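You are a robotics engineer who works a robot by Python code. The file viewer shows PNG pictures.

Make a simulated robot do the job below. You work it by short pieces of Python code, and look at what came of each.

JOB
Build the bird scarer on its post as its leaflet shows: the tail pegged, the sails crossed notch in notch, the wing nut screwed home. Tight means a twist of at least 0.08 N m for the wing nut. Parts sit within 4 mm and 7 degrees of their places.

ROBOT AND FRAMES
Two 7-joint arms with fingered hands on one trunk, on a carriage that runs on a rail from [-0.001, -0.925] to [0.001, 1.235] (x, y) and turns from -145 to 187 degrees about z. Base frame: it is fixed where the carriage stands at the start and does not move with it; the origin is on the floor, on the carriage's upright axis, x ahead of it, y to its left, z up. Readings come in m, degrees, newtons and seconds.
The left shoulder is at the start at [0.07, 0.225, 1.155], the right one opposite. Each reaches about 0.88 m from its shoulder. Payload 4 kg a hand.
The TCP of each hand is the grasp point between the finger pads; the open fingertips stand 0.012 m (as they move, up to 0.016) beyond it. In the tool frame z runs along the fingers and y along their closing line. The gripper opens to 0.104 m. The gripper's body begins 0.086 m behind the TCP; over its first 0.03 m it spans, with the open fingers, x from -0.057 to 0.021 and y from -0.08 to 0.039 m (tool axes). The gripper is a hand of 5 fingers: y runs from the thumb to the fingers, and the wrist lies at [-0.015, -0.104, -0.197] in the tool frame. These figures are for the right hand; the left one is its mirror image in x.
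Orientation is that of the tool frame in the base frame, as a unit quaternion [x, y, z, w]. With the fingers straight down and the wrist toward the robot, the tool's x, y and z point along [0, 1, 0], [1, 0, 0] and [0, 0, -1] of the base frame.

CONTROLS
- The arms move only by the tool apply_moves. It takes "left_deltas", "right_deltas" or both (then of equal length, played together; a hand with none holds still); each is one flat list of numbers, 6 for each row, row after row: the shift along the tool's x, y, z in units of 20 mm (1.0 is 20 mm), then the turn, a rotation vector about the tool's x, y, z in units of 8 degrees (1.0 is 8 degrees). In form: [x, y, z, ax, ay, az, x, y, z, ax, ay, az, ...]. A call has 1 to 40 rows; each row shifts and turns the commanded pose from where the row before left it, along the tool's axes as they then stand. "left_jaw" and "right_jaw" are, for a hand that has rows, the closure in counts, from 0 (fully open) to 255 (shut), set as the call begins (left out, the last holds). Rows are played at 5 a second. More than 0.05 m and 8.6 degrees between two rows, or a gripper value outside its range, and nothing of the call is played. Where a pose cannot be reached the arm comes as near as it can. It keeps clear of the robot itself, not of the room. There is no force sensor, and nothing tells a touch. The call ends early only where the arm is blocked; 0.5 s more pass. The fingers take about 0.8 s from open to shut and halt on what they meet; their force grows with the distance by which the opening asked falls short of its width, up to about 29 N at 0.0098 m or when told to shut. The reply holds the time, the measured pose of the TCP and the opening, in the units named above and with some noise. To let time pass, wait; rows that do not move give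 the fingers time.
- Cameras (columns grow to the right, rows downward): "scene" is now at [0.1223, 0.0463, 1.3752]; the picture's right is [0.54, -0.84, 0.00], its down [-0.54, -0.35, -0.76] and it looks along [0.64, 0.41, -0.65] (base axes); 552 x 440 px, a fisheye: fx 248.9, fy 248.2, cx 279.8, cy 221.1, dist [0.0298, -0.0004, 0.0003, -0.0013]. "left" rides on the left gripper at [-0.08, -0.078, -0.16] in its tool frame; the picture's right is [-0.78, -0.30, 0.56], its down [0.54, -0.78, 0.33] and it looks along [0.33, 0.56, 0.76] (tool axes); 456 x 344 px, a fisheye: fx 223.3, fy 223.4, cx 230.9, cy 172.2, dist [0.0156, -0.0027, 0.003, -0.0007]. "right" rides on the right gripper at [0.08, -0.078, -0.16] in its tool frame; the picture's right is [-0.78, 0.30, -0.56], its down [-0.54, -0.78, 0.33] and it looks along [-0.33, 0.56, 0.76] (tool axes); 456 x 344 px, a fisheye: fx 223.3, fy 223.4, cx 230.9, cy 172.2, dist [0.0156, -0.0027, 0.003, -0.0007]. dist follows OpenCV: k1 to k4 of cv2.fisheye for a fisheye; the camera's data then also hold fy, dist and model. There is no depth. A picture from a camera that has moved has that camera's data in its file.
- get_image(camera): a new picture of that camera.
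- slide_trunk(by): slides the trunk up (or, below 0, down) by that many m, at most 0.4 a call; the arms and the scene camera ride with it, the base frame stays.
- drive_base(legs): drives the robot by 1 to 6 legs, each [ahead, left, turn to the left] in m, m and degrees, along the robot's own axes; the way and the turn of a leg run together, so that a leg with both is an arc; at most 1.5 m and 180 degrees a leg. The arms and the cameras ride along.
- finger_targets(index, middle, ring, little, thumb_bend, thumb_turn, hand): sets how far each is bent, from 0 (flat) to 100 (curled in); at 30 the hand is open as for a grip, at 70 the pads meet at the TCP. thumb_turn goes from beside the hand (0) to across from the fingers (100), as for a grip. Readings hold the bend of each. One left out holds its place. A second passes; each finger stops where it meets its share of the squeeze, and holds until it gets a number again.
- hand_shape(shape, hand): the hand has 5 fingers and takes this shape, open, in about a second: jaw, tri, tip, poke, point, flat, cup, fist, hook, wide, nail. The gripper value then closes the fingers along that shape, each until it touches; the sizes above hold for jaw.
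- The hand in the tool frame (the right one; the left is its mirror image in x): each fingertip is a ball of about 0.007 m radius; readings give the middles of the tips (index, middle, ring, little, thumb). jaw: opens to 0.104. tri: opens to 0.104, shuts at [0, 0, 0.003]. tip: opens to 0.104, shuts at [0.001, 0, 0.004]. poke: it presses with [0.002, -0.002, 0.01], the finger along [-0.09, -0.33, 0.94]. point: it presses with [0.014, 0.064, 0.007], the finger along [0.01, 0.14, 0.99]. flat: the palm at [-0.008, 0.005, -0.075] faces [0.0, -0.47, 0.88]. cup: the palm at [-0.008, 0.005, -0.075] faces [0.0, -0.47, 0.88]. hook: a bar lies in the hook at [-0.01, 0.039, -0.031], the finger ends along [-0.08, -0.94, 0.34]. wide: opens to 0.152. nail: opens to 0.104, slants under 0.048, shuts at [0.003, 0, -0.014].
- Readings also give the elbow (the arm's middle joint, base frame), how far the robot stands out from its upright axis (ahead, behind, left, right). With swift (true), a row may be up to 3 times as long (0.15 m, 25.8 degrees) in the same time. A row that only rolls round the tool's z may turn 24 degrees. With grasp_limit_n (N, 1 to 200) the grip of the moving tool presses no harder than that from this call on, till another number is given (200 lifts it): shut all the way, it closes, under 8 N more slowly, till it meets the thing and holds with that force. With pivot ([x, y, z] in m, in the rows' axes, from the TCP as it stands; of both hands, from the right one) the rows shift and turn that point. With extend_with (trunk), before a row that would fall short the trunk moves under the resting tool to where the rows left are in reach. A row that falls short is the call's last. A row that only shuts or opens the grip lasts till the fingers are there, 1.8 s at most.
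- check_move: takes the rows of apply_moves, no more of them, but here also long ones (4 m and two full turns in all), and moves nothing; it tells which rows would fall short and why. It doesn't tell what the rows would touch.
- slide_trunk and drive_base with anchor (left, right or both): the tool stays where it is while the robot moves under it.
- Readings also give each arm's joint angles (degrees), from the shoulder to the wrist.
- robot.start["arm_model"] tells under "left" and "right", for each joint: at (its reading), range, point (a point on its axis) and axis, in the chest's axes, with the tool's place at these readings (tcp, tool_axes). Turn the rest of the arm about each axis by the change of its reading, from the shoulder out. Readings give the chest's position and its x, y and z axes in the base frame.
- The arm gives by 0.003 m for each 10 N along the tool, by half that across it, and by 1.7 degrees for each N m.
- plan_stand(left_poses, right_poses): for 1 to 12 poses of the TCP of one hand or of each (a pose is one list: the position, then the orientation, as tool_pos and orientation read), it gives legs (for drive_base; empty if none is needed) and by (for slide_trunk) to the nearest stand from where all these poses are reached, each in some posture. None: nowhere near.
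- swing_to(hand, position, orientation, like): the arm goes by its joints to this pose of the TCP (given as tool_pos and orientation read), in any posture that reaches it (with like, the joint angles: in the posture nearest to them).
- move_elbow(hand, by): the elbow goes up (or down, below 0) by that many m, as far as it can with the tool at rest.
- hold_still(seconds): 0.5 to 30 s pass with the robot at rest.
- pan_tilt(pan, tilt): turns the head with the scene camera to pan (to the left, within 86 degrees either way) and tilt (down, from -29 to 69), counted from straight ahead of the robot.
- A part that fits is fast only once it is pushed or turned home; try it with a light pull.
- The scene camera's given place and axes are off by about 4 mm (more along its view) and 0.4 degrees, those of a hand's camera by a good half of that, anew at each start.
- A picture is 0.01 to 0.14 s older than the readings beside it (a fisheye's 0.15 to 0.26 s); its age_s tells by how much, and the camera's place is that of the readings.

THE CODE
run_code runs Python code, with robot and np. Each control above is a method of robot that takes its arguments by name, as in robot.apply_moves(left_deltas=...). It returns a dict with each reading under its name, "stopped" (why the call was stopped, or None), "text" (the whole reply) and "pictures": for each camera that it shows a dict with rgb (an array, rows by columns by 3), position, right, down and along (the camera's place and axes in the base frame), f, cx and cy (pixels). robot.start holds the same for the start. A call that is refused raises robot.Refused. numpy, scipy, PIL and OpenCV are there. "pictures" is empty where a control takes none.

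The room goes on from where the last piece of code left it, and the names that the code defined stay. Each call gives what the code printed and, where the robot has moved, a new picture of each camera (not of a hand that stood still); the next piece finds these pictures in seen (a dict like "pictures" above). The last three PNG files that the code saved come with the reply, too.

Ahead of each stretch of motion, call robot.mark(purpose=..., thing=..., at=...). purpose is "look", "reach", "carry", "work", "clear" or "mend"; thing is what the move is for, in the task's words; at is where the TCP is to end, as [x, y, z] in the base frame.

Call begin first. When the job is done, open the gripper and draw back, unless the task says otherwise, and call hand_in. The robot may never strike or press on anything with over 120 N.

Request:
begin()

```text
The code runs in /workdir/runs/start0.
t: 0.0
left_tool_pos: [0.3153, 0.4746, 1.1104]
left_orientation: [0.707, 0.707, 0.0, 0.0]
left_gripper_width: 0.1036
left_shape: jaw
left_bend: [30.0, 30.0, 30.0, 30.0, 30.0, 97.0]
left_fingertips: [[-0.0056, 0.0579, 0.003], [0.0107, 0.0583, 0.0042], [0.0287, 0.0606, 0.0], [0.0435, 0.057, -0.0184], [-0.0003, -0.0588, 0.0022]]
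left_joint angles: [-21.4, 67.1, 74.8, 125.9, 88.6, -108.4, 14.4]
left_elbow: [0.0337, 0.5453, 1.047]
right_tool_pos: [0.4447, 0.0801, 1.1778]
right_orientation: [0.707, 0.707, 0.0, 0.001]
right_gripper_width: 0.1036
right_shape: jaw
right_bend: [30.0, 30.0, 30.0, 30.0, 30.0, 97.0]
right_fingertips: [[0.006, 0.0576, 0.0029], [-0.0108, 0.0596, 0.0037], [-0.0277, 0.0594, -0.0001], [-0.0432, 0.057, -0.0192], [0.0001, -0.0596, 0.0032]]
right_joint angles: [118.0, 7.4, -78.5, 100.5, -97.0, 101.7, -88.5]
right_elbow: [0.3665, -0.2516, 1.3168]
trunk travel left (down, up): [-0.65, 0.29]
robot x, y, heading: [-0.0018, -0.0008, -0.0]
stands out: [0.52, 0.228, 1.455, 1.145]
chest position: [0.0005, 0.0003, 1.1553]
chest axes: [[1.0, 0.0, 0.0], [0.0, 1.0, 0.0], [0.0, 0.0, 1.0]]
head pan, tilt: [32.7, 40.2]
at 0 s; pictures: scene, right, left
```

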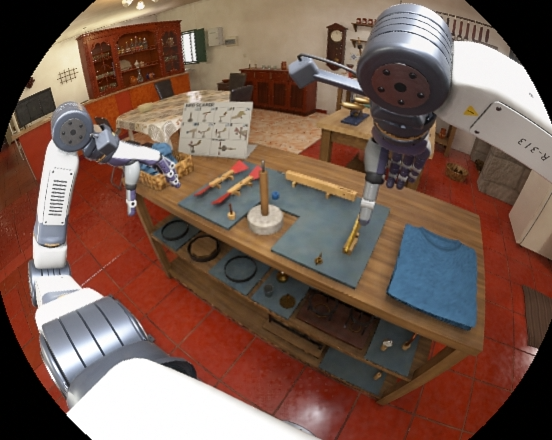

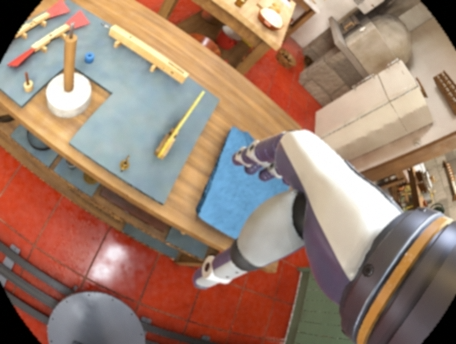

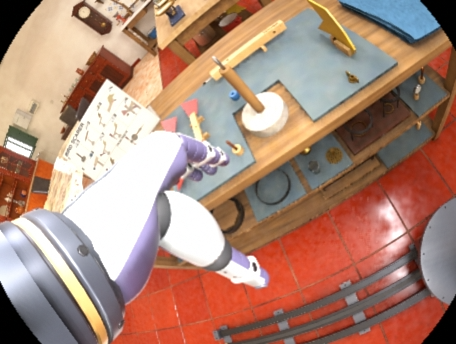

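```python
import cv2, json
from PIL import Image
print(robot.start.keys())
for k,v in robot.start.items():
    if k not in ('pictures','text'): print(k, v)
for c,p in robot.start['pictures'].items():
    print(c, {k:v for k,v in p.items() if k!='rgb'})
def save(rgb,name,box=None,s=3):
    im=Image.fromarray(rgb.astype(np.uint8))
    if box: im=im.crop(box)
    im=im.resize((int(im.width*s),int(im.height*s)),Image.BICUBIC)
    im.save(name)
P=robot.start['pictures']
save(P['scene']['rgb'],'a.png',(160,90,400,300),5)
save(P['scene']['rgb'],'b.png',(170,95,265,165),12)
save(P['left']['rgb'],'c.png',(40,0,400,220),4)
```

```text
dict_keys(['stopped', 'text', 't', 'left_tool_pos', 'left_orientation', 'left_gripper_width', 'left_shape', 'left_bend', 'left_fingertips', 'left_joint angles', 'left_elbow', 'right_tool_pos', 'right_orientation', 'right_gripper_width', 'right_shape', 'right_bend', 'right_fingertips', 'right_joint angles', 'right_elbow', 'trunk travel left (down, up)', 'robot x, y, heading', 'stands out', 'chest position', 'chest axes', 'head pan, tilt', 'pictures', 'arm_model'])
stopped None
t 0.0
left_tool_pos [0.3153, 0.4746, 1.1104]
left_orientation [0.707, 0.707, 0.0, 0.0]
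left_gripper_width 0.1036
left_shape jaw
left_bend [30.0, 30.0, 30.0, 30.0, 30.0, 97.0]
left_fingertips [[-0.0056, 0.0579, 0.003], [0.0107, 0.0583, 0.0042], [0.0287, 0.0606, 0.0], [0.0435, 0.057, -0.0184], [-0.0003, -0.0588, 0.0022]]
left_joint angles [-21.4, 67.1, 74.8, 125.9, 88.6, -108.4, 14.4]
left_elbow [0.0337, 0.5453, 1.047]
right_tool_pos [0.4447, 0.0801, 1.1778]
right_orientation [0.707, 0.707, 0.0, 0.001]
right_gripper_width 0.1036
right_shape jaw
right_bend [30.0, 30.0, 30.0, 30.0, 30.0, 97.0]
right_fingertips [[0.006, 0.0576, 0.0029], [-0.0108, 0.0596, 0.0037], [-0.0277, 0.0594, -0.0001], [-0.0432, 0.057, -0.0192], [0.0001, -0.0596, 0.0032]]
right_joint angles [118.0, 7.4, -78.5, 100.5, -97.0, 101.7, -88.5]
right_elbow [0.3665, -0.2516, 1.3168]
trunk travel left (down, up) [-0.65, 0.29]
robot x, y, heading [-0.0018, -0.0008, -0.0]
stands out [0.52, 0.228, 1.455, 1.145]
chest position [0.0005, 0.0003, 1.1553]
chest axes [[1.0, 0.0, 0.0], [0.0, 1.0, 0.0], [0.0, 0.0, 1.0]]
head pan, tilt [32.7, 40.2]
arm_model {'left': {'at': [-21.4, 67.06, 74.79, 125.91, 88.6, -108.41, 14.36], 'range': [[-66.0, 170.0], [-23.0, 147.0], [-147.0, 147.0], [2.0, 144.0], [-164.0, 164.0], [-115.0, 115.0], [-172.0, 172.0]], 'point': [[0.07, 0.155, 0.0], [0.07, 0.225, 0.0], [0.0555, 0.3189, -0.037], [0.033, 0.5456, -0.1088], [0.093, 0.5408, -0.0236], [0.2114, 0.4896, 0.1517], [0.2445, 0.4896, 0.1078]], 'axis': [[0.0, -1.0, 0.0], [0.931, 0.0, -0.3649], [0.1422, -0.9209, 0.3629], [0.8103, -0.1023, -0.5771], [-0.5439, 0.2355, -0.8054], [-0.1984, -0.9687, -0.1493], [-0.6018, 0.0002, 0.7986]], 'slides': [False, False, False, False, False, False, False], 'tcp': [0.3158, 0.4746, -0.0456], 'tool_axes': [[0.0003, 1.0, 0.0], [1.0, -0.0003, 0.0], [0.0, 0.0, -1.0]]}, 'right': {'at': [118.01, 7.41,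 -78.48, 100.47, -97.0, 101.72, -88.51], 'range': [[-66.0, 170.0], [-23.0, 147.0], [-147.0, 147.0], [2.0, 144.0], [-164.0, 164.0], [-115.0, 115.0], [-172.0, 172.0]], 'point': [[0.07, -0.155, 0.0], [0.07, -0.225, 0.0], [0.1593, -0.2382, 0.0475], [0.368, -0.2494, 0.1631], [0.3708, -0.1482, 0.1882], [0.34, 0.0648, 0.2202], [0.373, 0.0648, 0.1762]], 'axis': [[0.0, -1.0, 0.0], [0.4697, 0.0, -0.8828], [0.8754, -0.1291, 0.4658], [-0.483, -0.198, 0.8529], [-0.1416, 0.9789, 0.147], [-0.7988, -0.0252, -0.6011], [0.6013, -0.0005, -0.799]], 'slides': [False, False, False, False, False, False, False], 'tcp': [0.4443, 0.0797, 0.0228], 'tool_axes': [[0.0009, 1.0, 0.0001], [1.0, -0.0009, -0.0006], [-0.0006, 0.0001, -1.0]]}}
scene {'position': array([0.1223, 0.0463, 1.3752]), 'right': array([ 0.5401, -0.8416,  0.    ]), 'down': array([-0.5435, -0.3488, -0.7635]), 'along': array([ 0.6426,  0.4123, -0.6458]), 'f': 248.9, 'cx': 279.8, 'cy': 221.1, 'fy': 248.2, 'dist': array([ 0.0298, -0.0004,  0.0003, -0.0013]), 'model': 'fisheye', 'age_s': 0.23}
right {'position': array([0.3673, 0.1591, 1.3387]), 'right': array([ 0.2961, -0.7761,  0.5567]), 'down': array([-0.7769, -0.5348, -0.3323]), 'along': array([ 0.5556, -0.3341, -0.7613]), 'f': 223.3, 'cx': 230.9, 'cy': 172.2, 'fy': 223.4, 'dist': array([ 0.0156, -0.0027,  0.003 , -0.0007]), 'model': 'fisheye', 'age_s': 0.225}
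left {'position': array([0.2373, 0.3938, 1.2686]), 'right': array([-0.2962, -0.7763, -0.5565]), 'down': array([-0.7768,  0.5348, -0.3325]), 'along': array([ 0.5557,  0.3337, -0.7615]), 'f': 223.3, 'cx': 230.9, 'cy': 172.2, 'fy': 223.4, 'dist': array([ 0.0156, -0.0027,  0.003 , -0.0007]), 'model': 'fisheye', 'age_s': 0.234}
at 0 s; pictures: a.png, b.png, c.png
```

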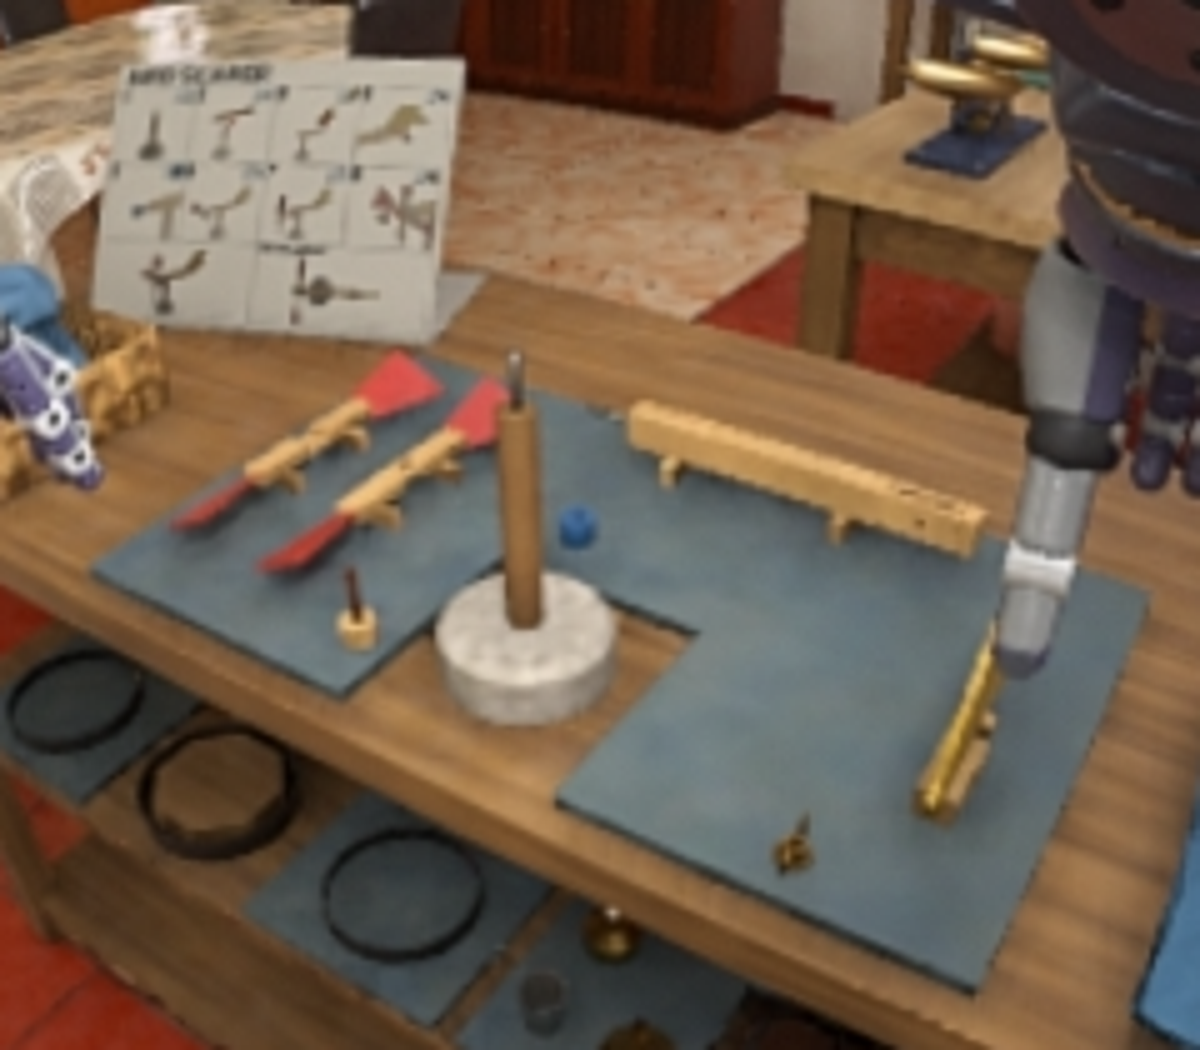

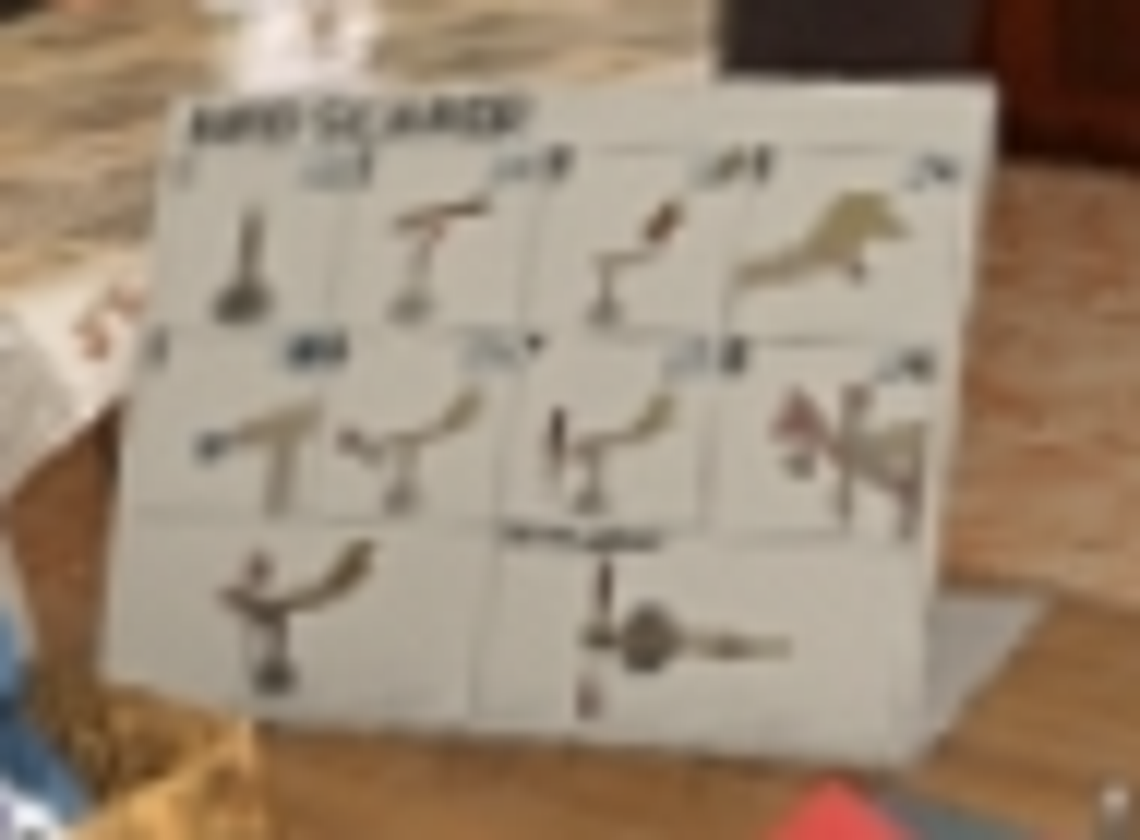

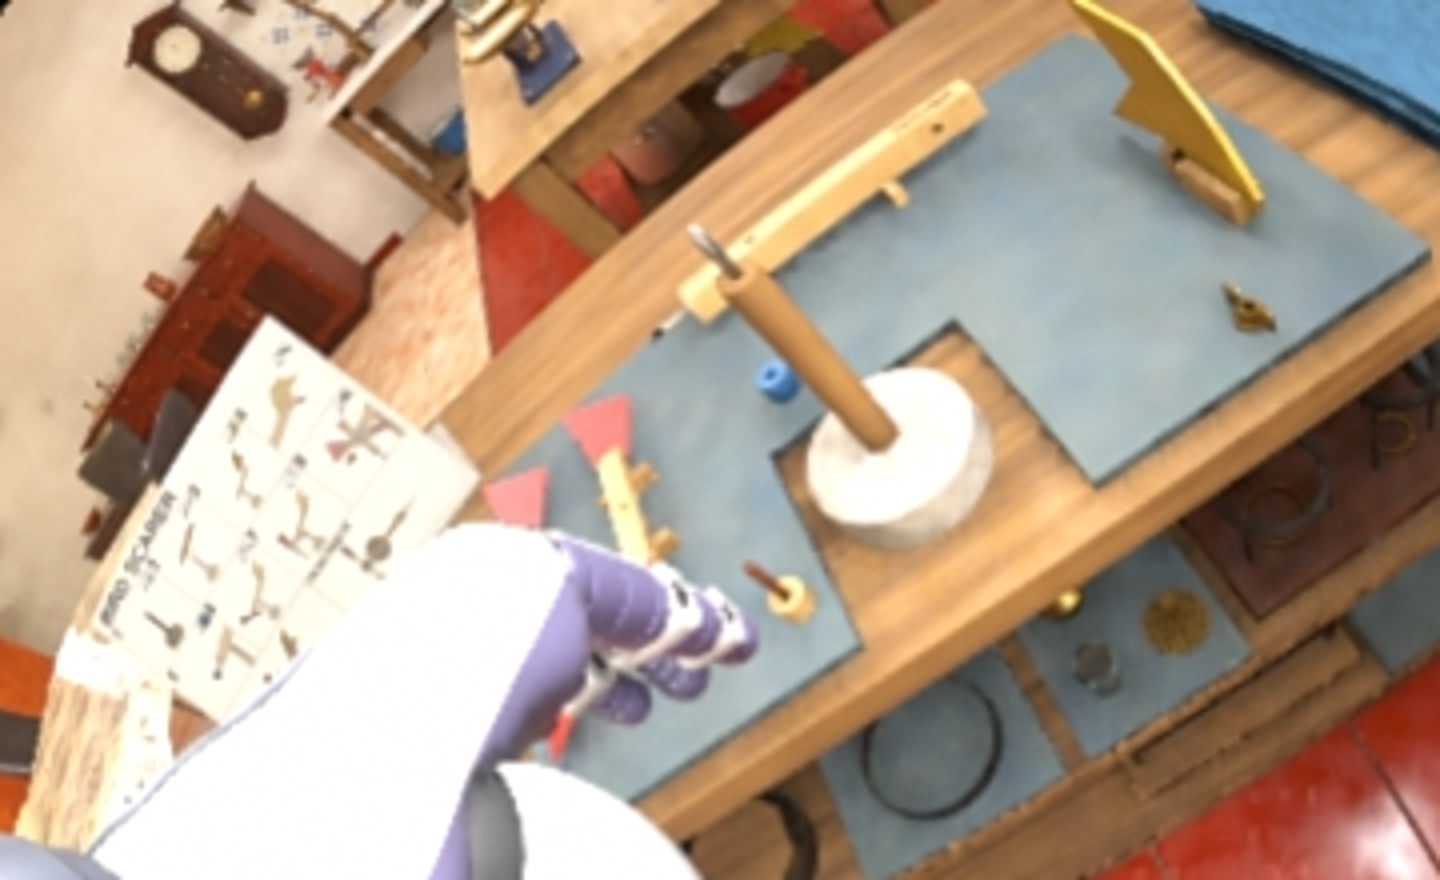

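```python
from scipy.spatial.transform import Rotation as Rot
from PIL import ImageDraw
def proj(cam,X):
    X=np.atleast_2d(np.array(X,float))-cam['position']
    x=X@cam['right'];y=X@cam['down'];z=X@cam['along']
    r=np.hypot(x,y);th=np.arctan2(r,z);k=cam['dist']
    td=th*(1+k[0]*th**2+k[1]*th**4+k[2]*th**6+k[3]*th**8)
    s=td/np.maximum(r,1e-12)
    return np.stack([cam['cx']+cam['f']*x*s,cam['cy']+cam['fy']*y*s],-1)
def ray(cam,uv):
    u,v=uv
    x=(u-cam['cx'])/cam['f'];y=(v-cam['cy'])/cam['fy'];td=np.hypot(x,y);th=td;k=cam['dist']
    for i in range(10):
        f=th*(1+k[0]*th**2+k[1]*th**4+k[2]*th**6+k[3]*th**8)-td
        df=1+3*k[0]*th**2+5*k[1]*th**4+7*k[2]*th**6+9*k[3]*th**8
        th-=f/df
    s=np.sin(th)/max(td,1e-12)
    d=x*s*cam['right']+y*s*cam['down']+np.cos(th)*cam['along']
    return d/np.linalg.norm(d)
def onz(cam,uv,z):
    d=ray(cam,uv);p=cam['position'];return p+d*(z-p[2])/d[2]
def tri(obs):
    A=np.zeros((3,3));b=np.zeros(3)
    for cam,uv in obs:
        d=ray(cam,uv);M=np.eye(3)-np.outer(d,d);A+=M;b+=M@cam['position']
    X=np.linalg.solve(A,b)
    return X,[np.round(proj(c,X)[0]-np.array(uv),1).tolist() for c,uv in obs]
def grab(name,n=6):
    L=[robot.get_image(camera=name)['pictures'][name] for i in range(n)]
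    c=dict(L[0]);c['rgb']=np.mean([l['rgb'].astype(float) for l in L],0)
    for k in ('position','right','down','along'): c[k]=np.mean([l[k] for l in L],0)
    return c
def zoom(cam,name,box,s=6,pts=None,grid=10,lines=None,gain=1.0):
    rgb=np.clip(cam['rgb']*gain,0,255).astype(np.uint8)
    im=Image.fromarray(rgb).crop(box);im=im.resize((int(im.width*s),int(im.height*s)),Image.BICUBIC)
    d=ImageDraw.Draw(im)
    f=lambda u,v:((u+.5-box[0])*s,(v+.5-box[1])*s)
    if grid:
        for u in range(-(-box[0]//grid)*grid,box[2],grid):
            x=f(u,0)[0];d.line([(x,0),(x,8)],fill=(255,255,0));d.text((x+2,8),str(u),fill=(255,255,0))
        for v in range(-(-box[1]//grid)*grid,box[3],grid):
            y=f(0,v)[1];d.line([(0,y),(8,y)],fill=(255,255,0));d.text((10,y-5),str(v),fill=(255,255,0))
        for u in range(-(-box[0]//grid)*grid,box[2],grid):
            for v in range(-(-box[1]//grid)*grid,box[3],grid):
                x,y=f(u,v);d.rectangle([x-.5,y-.5,x+.5,y+.5],fill=(0,255,255))
    if pts is not None:
        for u,v in proj(cam,pts):
            x,y=f(u,v);d.ellipse([x-3,y-3,x+3,y+3],outline=(0,255,0))
    if lines is not None:
        for L in lines:
            d.line([f(u,v) for u,v in proj(cam,L)],fill=(0,255,0))
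    if name: im.save(name)
    return im
S0=grab('scene',8);L0=grab('left',8);R0=grab('right',8)
zoom(S0,'a.png',(175,150,385,290),6.5)
zoom(L0,'b.png',(150,0,390,180),6)
zoom(R0,'c.png',(0,0,220,200),6)
r=robot.get_image(camera='scene');print(r['text'])
```

```text
taken
at 0 s; pictures: a.png, b.png, c.png
```

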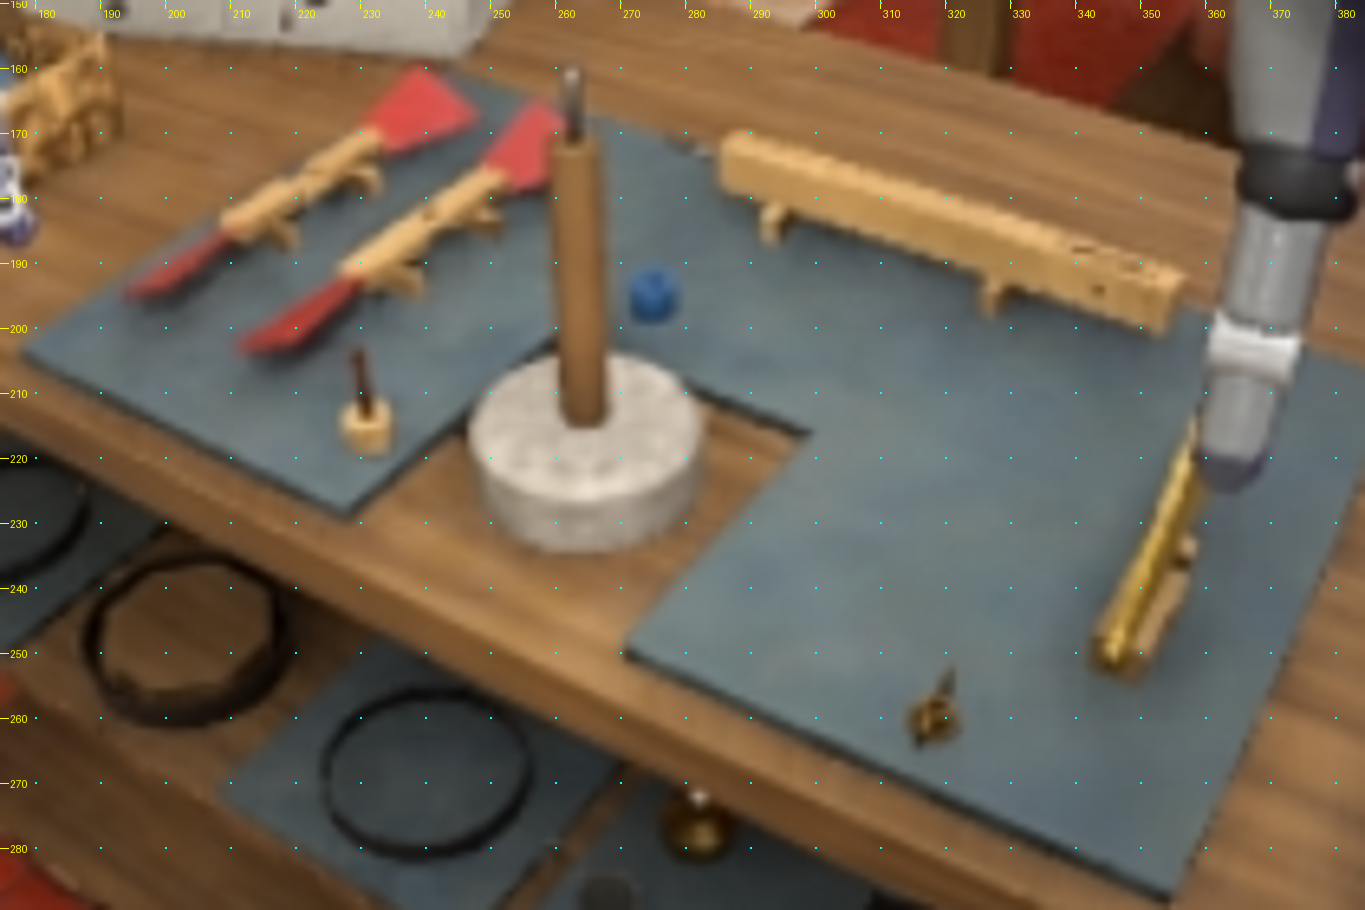

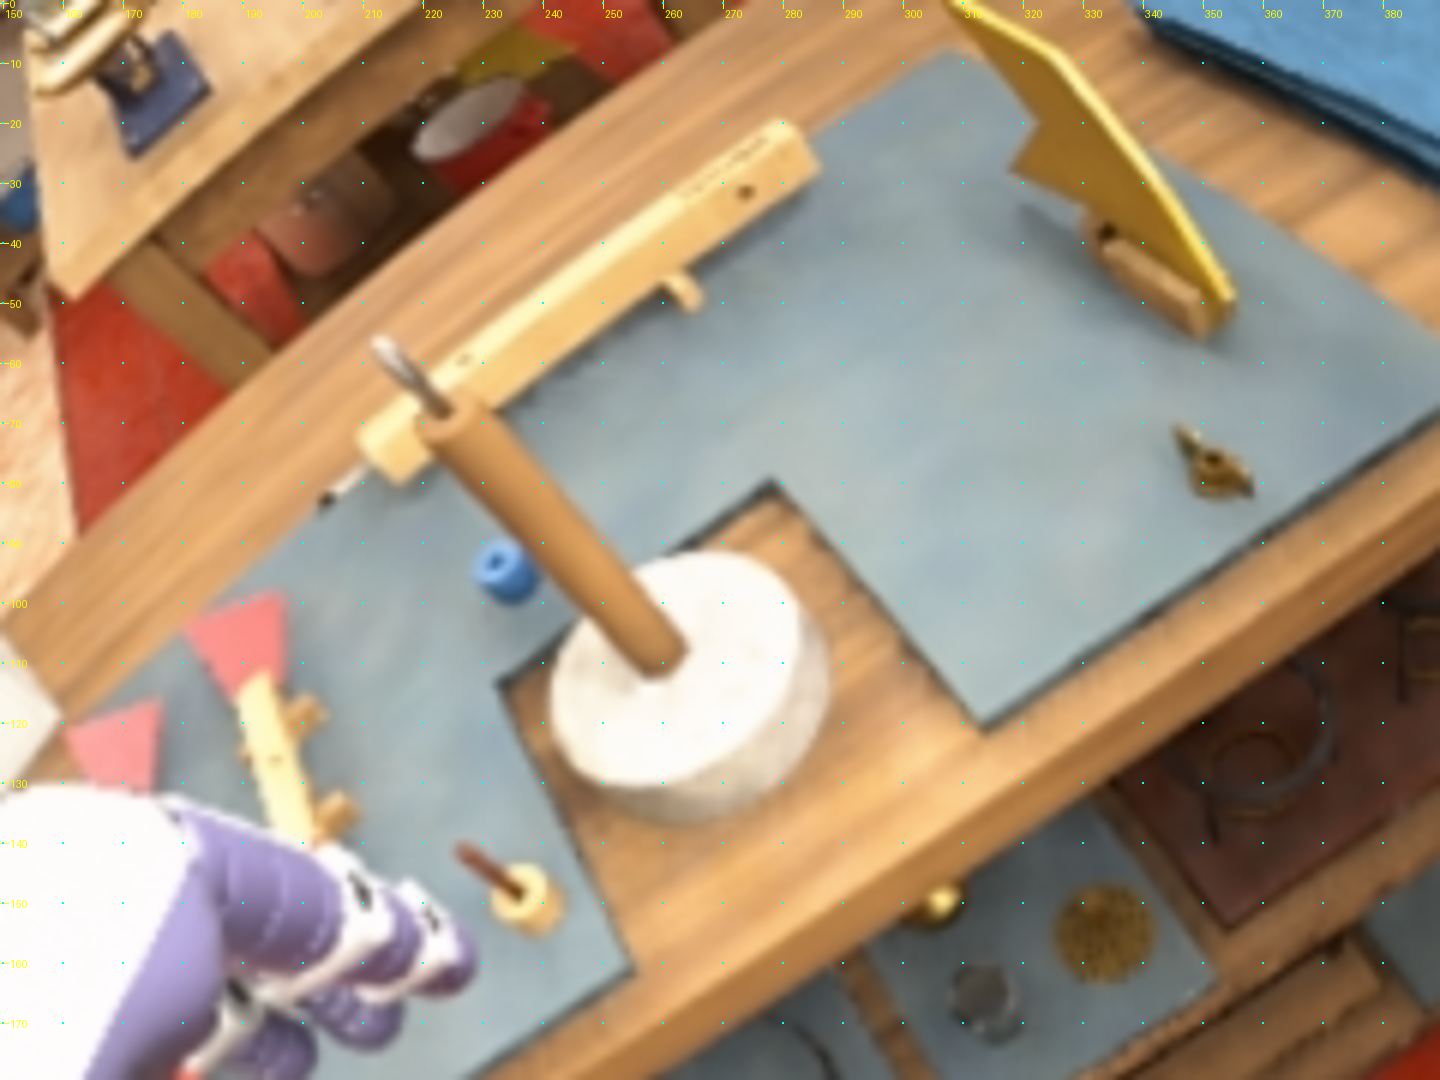

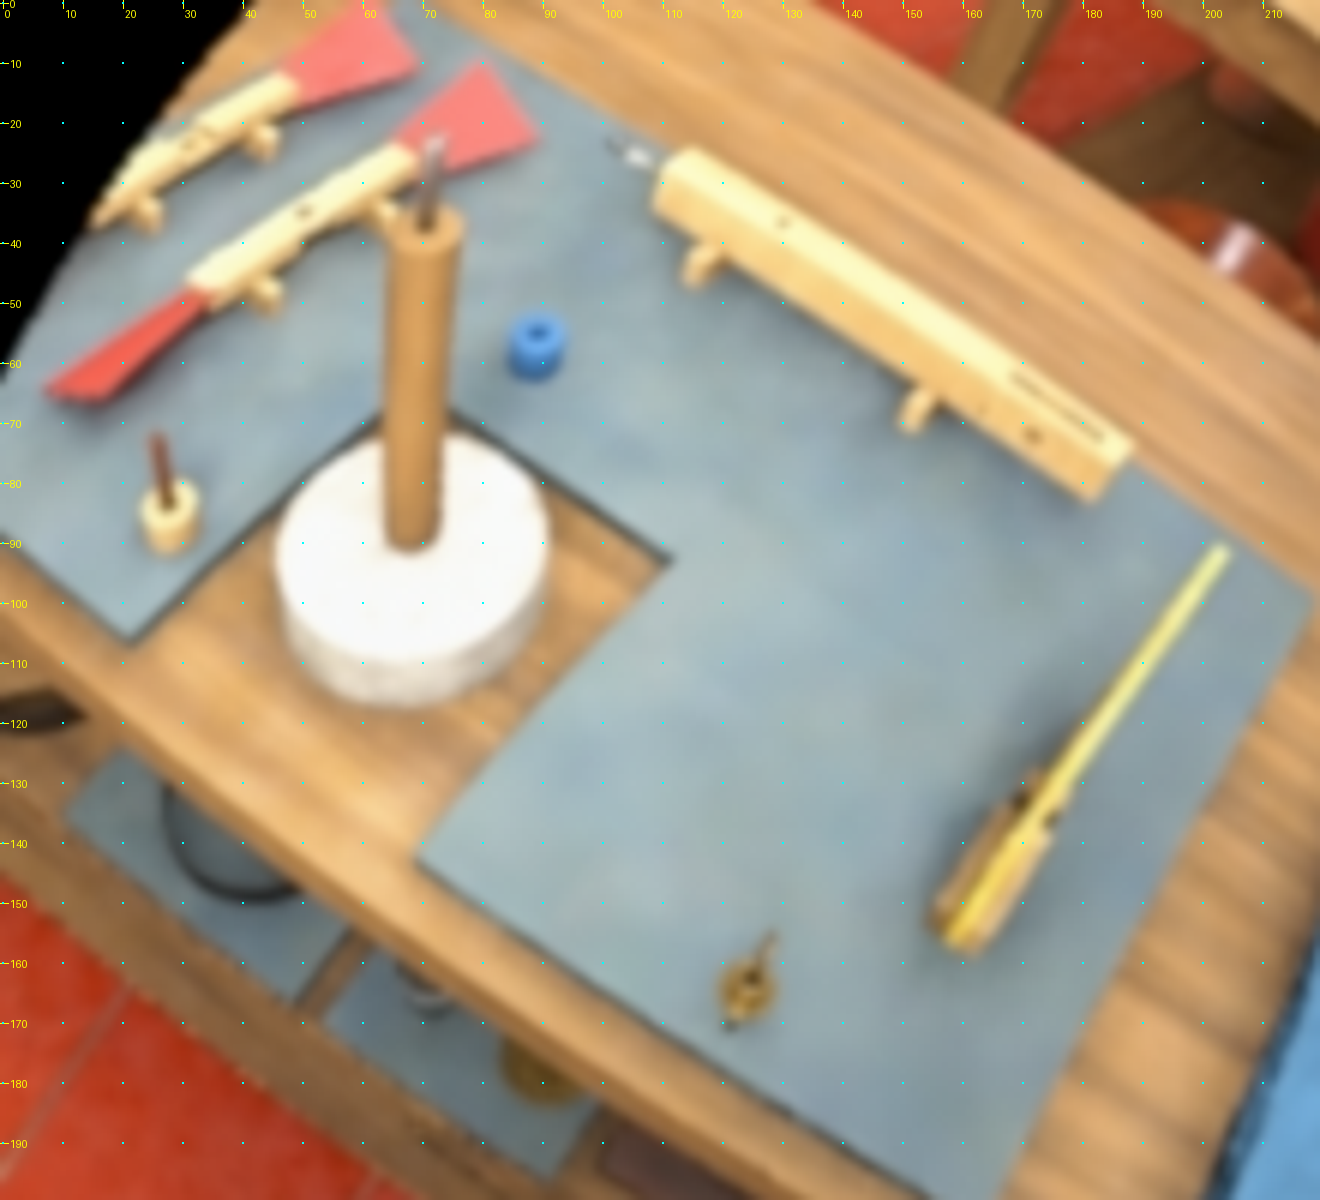

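```python
pts={
'pin top':((262.5,160.5),(213,56.5),(71.8,23)),
'post top':((263,172),(223.8,68.5),(70.3,37.5)),
'mat corner1':((227.5,228),(255,161),(21,106)),
'mat corner2':((270.7,249.3),(313.5,120.5),(69,142.5)),
'mat corner3':((299.3,215.8),(278,79.5),(111.5,92.3)),
'peg tip':((229.3,203.3),(226.5,141.3),(25.6,72)),
'peg base':((230.8,213.5),(236,148),(27.3,84)),
'bead top':((275,193),(232.2,93),(89,55)),
'bar side hole':((343.5,194),(273.8,31.3),(171.6,72.2)),
'bar top hole':(None,(226.8,59.2),(130,36.5)),
'stud tip':((279,171.8),(203.3,83),(101.5,23.7)),
'nut':((318.3,259),(351.7,76.5),(124.6,162.3)),
'sail1 hole':((240.5,182.5),(195.3,126),(50.2,34.8)),
'sail0 hole':((219,179.3),None,(31,23.5)),
'tail tip':(None,(307,-1),(203,91)),
'tail near':((345.6,249),(354.3,48.6),(158,156)),
'leaf TR':((252.5,102),(106.3,79.5),None),
'leaf BR':((246,158.5),(159.7,118.5),None),
}
for k,v in pts.items():
    X,e=tri([(c,uv) for c,uv in zip((S0,L0,R0),v) if uv is not None]);print(k,np.round(X,4),e)
zoom(L0,'a.png',(50,70,180,200),9,gain=0.85)
zoom(S0,'b.png',(170,95,265,165),12,gain=1.2)
```

```text
pin top [0.6393 0.4331 1.061 ] [[1.0, -1.0], [0.3, 0.9], [-1.1, 0.7]]
post top [0.6412 0.4346 1.0226] [[1.0, -1.2], [0.1, 0.9], [-0.9, 1.1]]
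mat corner1 [0.5397 0.5152 0.8355] [[1.0, -0.3], [-0.5, 0.5], [-0.7, 0.7]]
mat corner2 [0.5427 0.3446 0.8312] [[1.1, -0.7], [-0.1, 0.7], [-0.7, 0.7]]
mat corner3 [0.7225 0.3482 0.8379] [[0.8, -0.8], [-0.2, 0.5], [-0.6, 0.9]]
peg tip [0.5895 0.5402 0.8969] [[1.1, -0.6], [-0.3, 0.7], [-0.8, 0.7]]
peg base [0.5873 0.5383 0.857 ] [[1.1, -0.8], [0.2, 1.1], [-0.6, 0.4]]
bead top [0.7674 0.4779 0.8613] [[0.8, -1.0], [0.2, 0.8], [-0.6, 0.6]]
bar side hole [0.8814 0.2525 0.8765] [[0.5, -1.0], [0.3, 0.6], [-0.4, 0.5]]
bar top hole [0.8957 0.43   0.8916] [[0.0, -0.0], [-0.0, 0.0]]
stud tip [0.8882 0.5418 0.8783] [[-0.0, -1.2], [0.6, 0.8], [0.2, 0.6]]
nut [0.5744 0.2022 0.8454] [[1.3, -1.2], [-0.3, 0.9], [-0.8, 1.2]]
sail1 hole [0.7418 0.6234 0.8725] [[0.7, -0.6], [0.0, 0.6], [-0.5, 0.5]]
sail0 hole [0.8081 0.8243 0.7881] [[0.4, 0.3], [-0.4, -0.4]]
tail tip [0.7907 0.1424 0.9659] [[-1.3, -0.6], [-0.2, 1.5]]
tail near [0.6256 0.1441 0.8691] [[0.8, -0.3], [-0.4, 0.0], [-0.8, 0.6]]
leaf TR [1.1113 0.8434 1.0902] [[-0.1, -0.5], [0.5, 0.2]]
leaf BR [0.9741 0.7911 0.8403] [[0.1, -0.8], [0.8, 0.5]]
at 0 s; pictures: a.png, b.png
```

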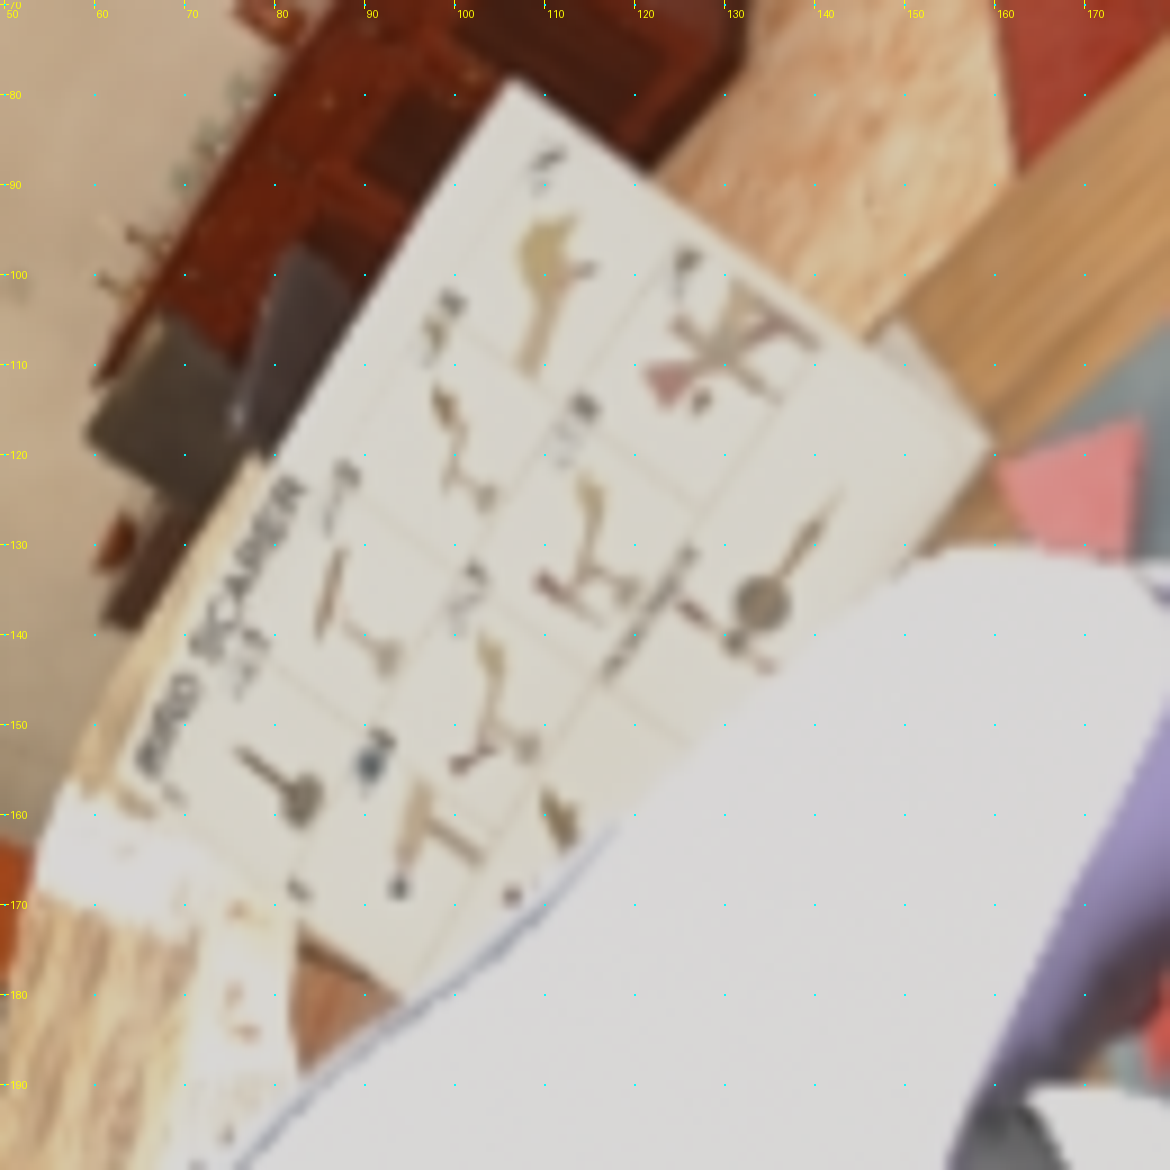

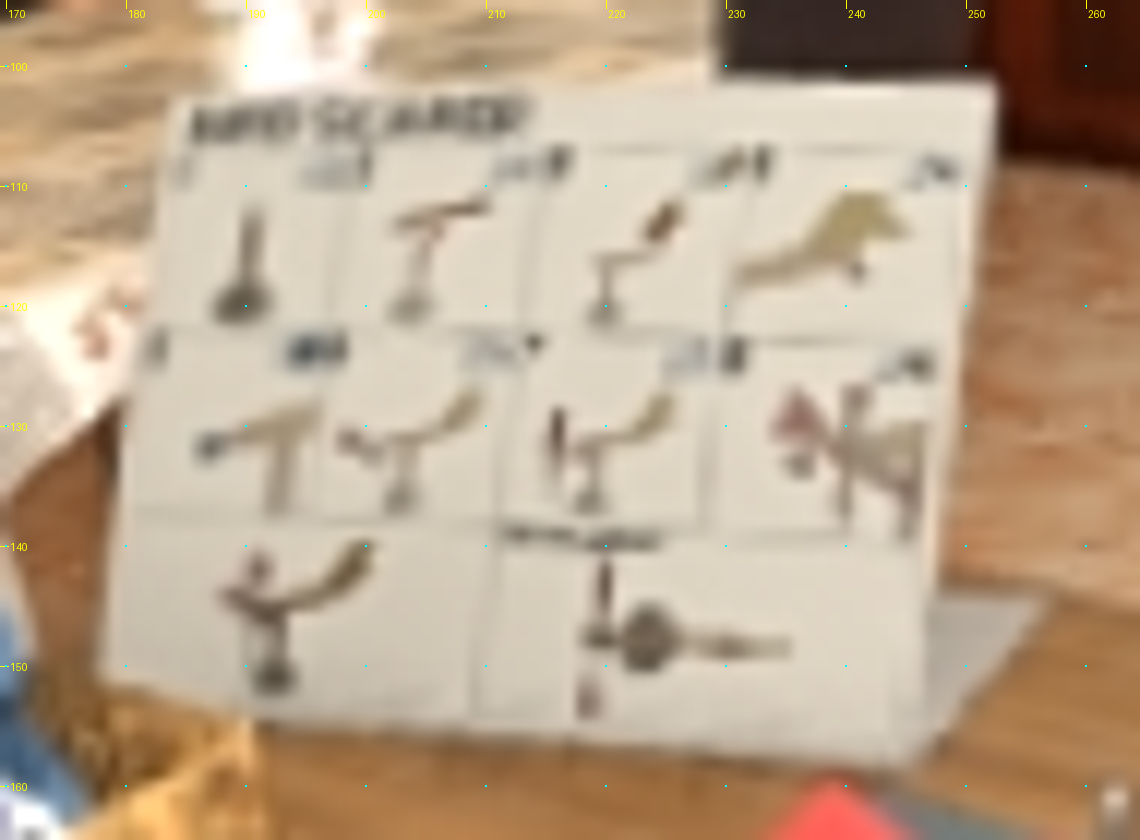

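```python
import time
r=robot.get_image(camera='left');print(r.keys())
from scipy.optimize import least_squares
AM=robot.start['arm_model']
def fk(h,q,pts=False):
    m=AM[h];R=np.eye(3);t=np.zeros(3);out=[]
    for i in range(7):
        p=np.array(m['point'][i]);a=np.array(m['axis'][i]);a=a/np.linalg.norm(a)
        out.append(R@p+t)
        th=np.radians(q[i]-m['at'][i]);K=np.array([[0,-a[2],a[1]],[a[2],0,-a[0]],[-a[1],a[0],0]])
        Ri=np.eye(3)+np.sin(th)*K+(1-np.cos(th))*K@K
        t=t+R@(p-Ri@p);R=R@Ri
    P=R@np.array(m['tcp'])+t;Rt=R@np.array(m['tool_axes']).T
    return (P,Rt,np.array(out)) if pts else (P,Rt)
def Rz(d): return Rot.from_euler('z',d,degrees=True).as_matrix()
def Ry(d): return Rot.from_euler('y',d,degrees=True).as_matrix()
def Rx(d): return Rot.from_euler('x',d,degrees=True).as_matrix()
DOWN=np.array([[0,1,0],[1,0,0],[0,0,-1]],float).T
def ik(h,P,R,stand,q0,w=1e-4,marg=3):
    y,hd,zc=stand;Rc=Rz(hd);Pc=Rc.T@(np.array(P)-[0,y,zc]);Rt=Rc.T@R
    lo,hi=np.array(AM[h]['range']).T;lo=lo+marg;hi=hi-marg
    q0=np.clip(q0,lo+1e-3,hi-1e-3)
    def f(q):
        p,r=fk(h,q)
        return np.r_[p-Pc,0.2*Rot.from_matrix(r@Rt.T).as_rotvec(),w*np.radians(q-q0)]
    s=least_squares(f,q0,bounds=(lo,hi),x_scale=50,max_nfev=60)
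    return s.x,np.linalg.norm(s.fun[:6])
for h in ('left','right'):
    p,r,o=fk(h,AM[h]['at'],True);print(h,np.linalg.norm(o[3]-o[1]),np.linalg.norm(o[5]-o[3]),np.round(r.T@(o[5]-p),3),np.round(r.T@np.array(AM[h]['axis'][6]),3))
    print(np.round(fk(h,[0,0,0,0,0,0,0],True)[2],3),np.round(fk(h,[0]*7)[1],2),fk(h,[0]*7)[0])
q=lambda R:Rot.from_matrix(R).as_quat().tolist()
print(robot.plan_stand(left_poses=[[0.89,0.39,0.88]+q(DOWN),[0.64,0.39,1.08]+q(DOWN)])['text'])
print(robot.plan_stand(right_poses=[[0.89,0.36,0.88]+q(DOWN),[0.64,0.36,1.08]+q(DOWN)])['text'])
print(robot.plan_stand(left_poses=[[0.89,0.39,0.88]+q(Ry(-35)@DOWN),[0.64,0.39,1.08]+q(Ry(-35)@DOWN)])['text'])
print([m for m in dir(robot) if not m.startswith('_')])
```

```text
dict_keys(['stopped', 'text', 'taken', 'pictures'])
left 0.3405742209856759 0.3206599600823277 [ 0.015 -0.104 -0.197] [ 0.    -0.602 -0.799]
[[ 0.07   0.155  0.   ]
 [ 0.07   0.225  0.   ]
 [ 0.07   0.225 -0.102]
 [ 0.09   0.225 -0.34 ]
 [ 0.07   0.225 -0.442]
 [ 0.07   0.225 -0.66 ]
 [ 0.07   0.225 -0.715]] [[ 0.   0.8 -0.6]
 [ 1.  -0.  -0. ]
 [-0.  -0.6 -0.8]] [ 0.03457707  0.21012316 -0.88042367]
right 0.34058915132458345 0.3205714428953397 [-0.015 -0.104 -0.197] [-0.     0.602  0.799]
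[[ 0.07  -0.155  0.   ]
 [ 0.07  -0.225  0.   ]
 [ 0.07  -0.225 -0.102]
 [ 0.09  -0.225 -0.34 ]
 [ 0.07  -0.225 -0.442]
 [ 0.07  -0.225 -0.66 ]
 [ 0.07  -0.225 -0.715]] [[-0.   0.8 -0.6]
 [ 1.   0.   0. ]
 [ 0.  -0.6 -0.8]] [ 0.0349248  -0.2102317  -0.88038795]
legs: [[0.0002, 0.2993, 0.0], [0.0, 0.0, -60.0]]
by: 0.0
legs: [[0.0002, 0.2993, 0.0], [0.0, 0.0, 60.0]]
by: 0.0
legs: [[0.0001, 0.1503, 0.0], [0.0, 0.0, -30.0]]
by: -0.1
['Refused', 'start']
at 0 s; pictures: scene
```

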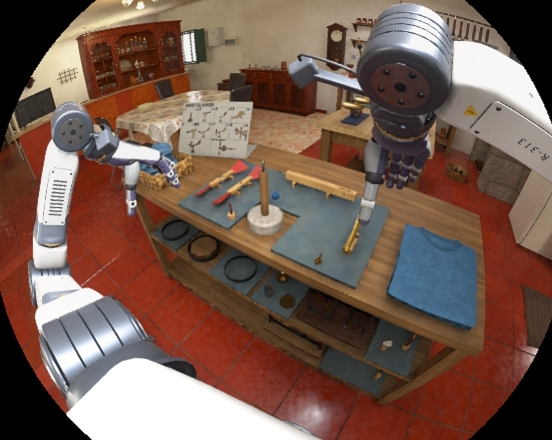

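```python
Ls=[robot.get_image(camera='left')['pictures']['left'] for i in range(8)]
print(np.std([l['position'] for l in Ls],0),np.std([l['along'] for l in Ls],0),np.std([l['rgb'].astype(float) for l in Ls],0).mean())
for c,h in ((L0,'left'),(R0,'right')):
    Rt=Rot.from_quat(robot.start[h+'_orientation']).as_matrix()
    print(Rt.T@(c['position']-robot.start[h+'_tool_pos']),Rt.T@c['right'],Rt.T@c['down'],Rt.T@c['along'])
print(tri([(S0,(183.5,103)),(L0,(60,158))]))
print(onz(S0,(177.7,151),0.835),onz(S0,(246,158.5),0.835))
for uv in [(140,170),(165,190),(192,170),(150,150)]: print(onz(S0,uv,0.835))
# top-down mosaics
def ortho(cam,z,x0,x1,y0,y1,res=0.0007):
    xs=np.arange(x1,x0,-res);ys=np.arange(y1,y0,-res)
    X,Y=np.meshgrid(xs,ys,indexing='ij')
    uv=proj(cam,np.stack([X.ravel(),Y.ravel(),np.full(X.size,z)],-1)).astype(np.float32)
    return cv2.remap(np.clip(cam['rgb'],0,255).astype(np.uint8),uv[:,0].reshape(X.shape),uv[:,1].reshape(X.shape),cv2.INTER_CUBIC)
Image.fromarray(ortho(S0,0.835,0.4,1.2,-0.3,1.4,0.0012)).save('a.png')
```

```text
[2.77555756e-17 5.55111512e-17 0.00000000e+00] [0.00000000e+00 5.55111512e-17 0.00000000e+00] 2.784638325973964
[-0.0808 -0.078  -0.1582] [-0.7763 -0.2962  0.5565] [ 0.5348 -0.7768  0.3325] [0.3337 0.5557 0.7615]
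[ 0.07877226 -0.07717226 -0.16112089] [-0.77688634  0.29688634 -0.55518234] [-0.53433023 -0.77736977  0.3319569 ] [-0.33302231  0.55452231  0.76255689]
(array([0.98079461, 1.24098241, 1.0921047 ]), [[-0.6, -0.9], [1.3, -0.1]])
[0.86759009 1.21562658 0.835     ] [0.97541107 0.79310195 0.835     ]
[0.61444401 1.22611062 0.835     ]
[0.56800211 0.91864238 0.835     ]
[0.7520463  0.94726603 0.835     ]
[0.79872409 1.41924759 0.835     ]
at 0 s; pictures: a.png
```

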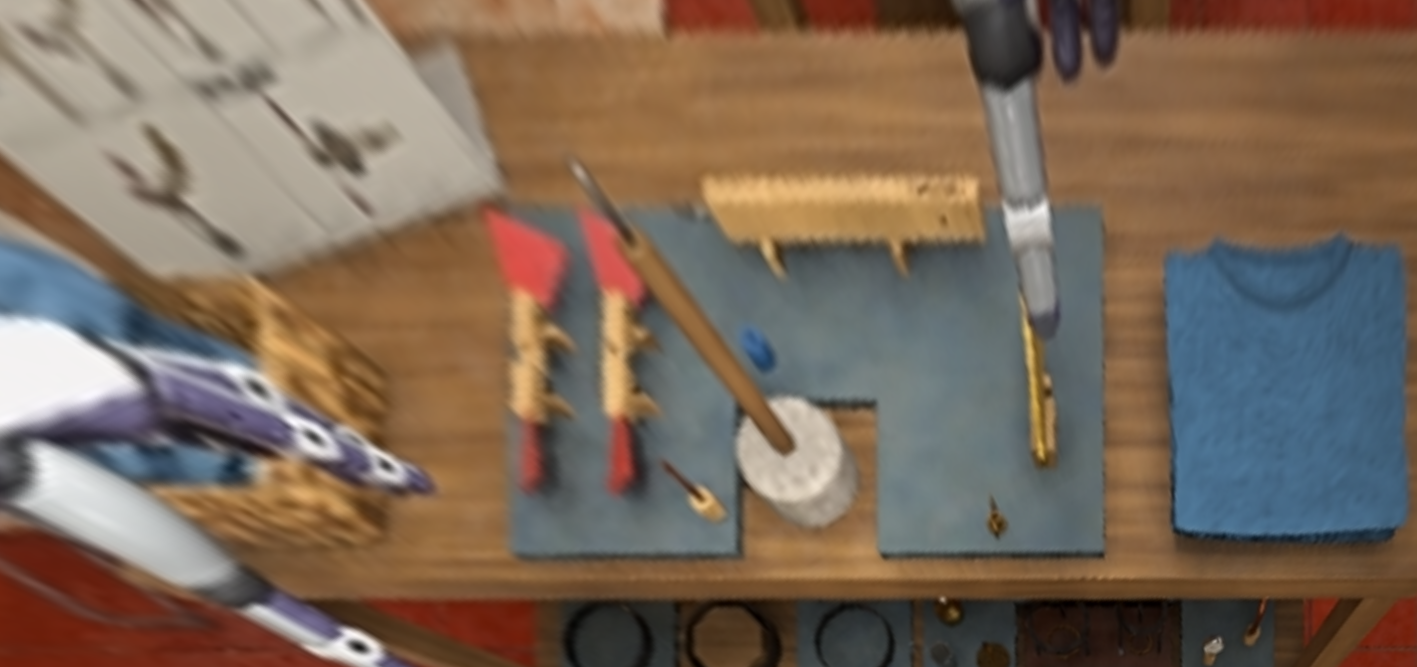

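```python
MOUNT={'left':(np.array([-0.08,-0.078,-0.16]),np.array([[-0.7763,-0.2962,0.5565],[0.5348,-0.7768,0.3325],[0.3337,0.5557,0.7615]]).T),
       'right':(np.array([0.08,-0.078,-0.16]),np.array([[-0.7763,0.2962,-0.5565],[-0.5348,-0.7768,0.3325],[-0.3337,0.5557,0.7615]]).T)}
def vcam(h,P,R):
    c=dict(L0);p,M=MOUNT[h];c['position']=np.array(P)+R@p;A=R@M;c['right'],c['down'],c['along']=A.T;return c
from matplotlib.path import Path
```

```text
Traceback (most recent call last):
  File "code6", line 6, in <module>
    from matplotlib.path import Path
ModuleNotFoundError: No module named 'matplotlib'
at 0 s; pictures: none, as the robot has not moved
```

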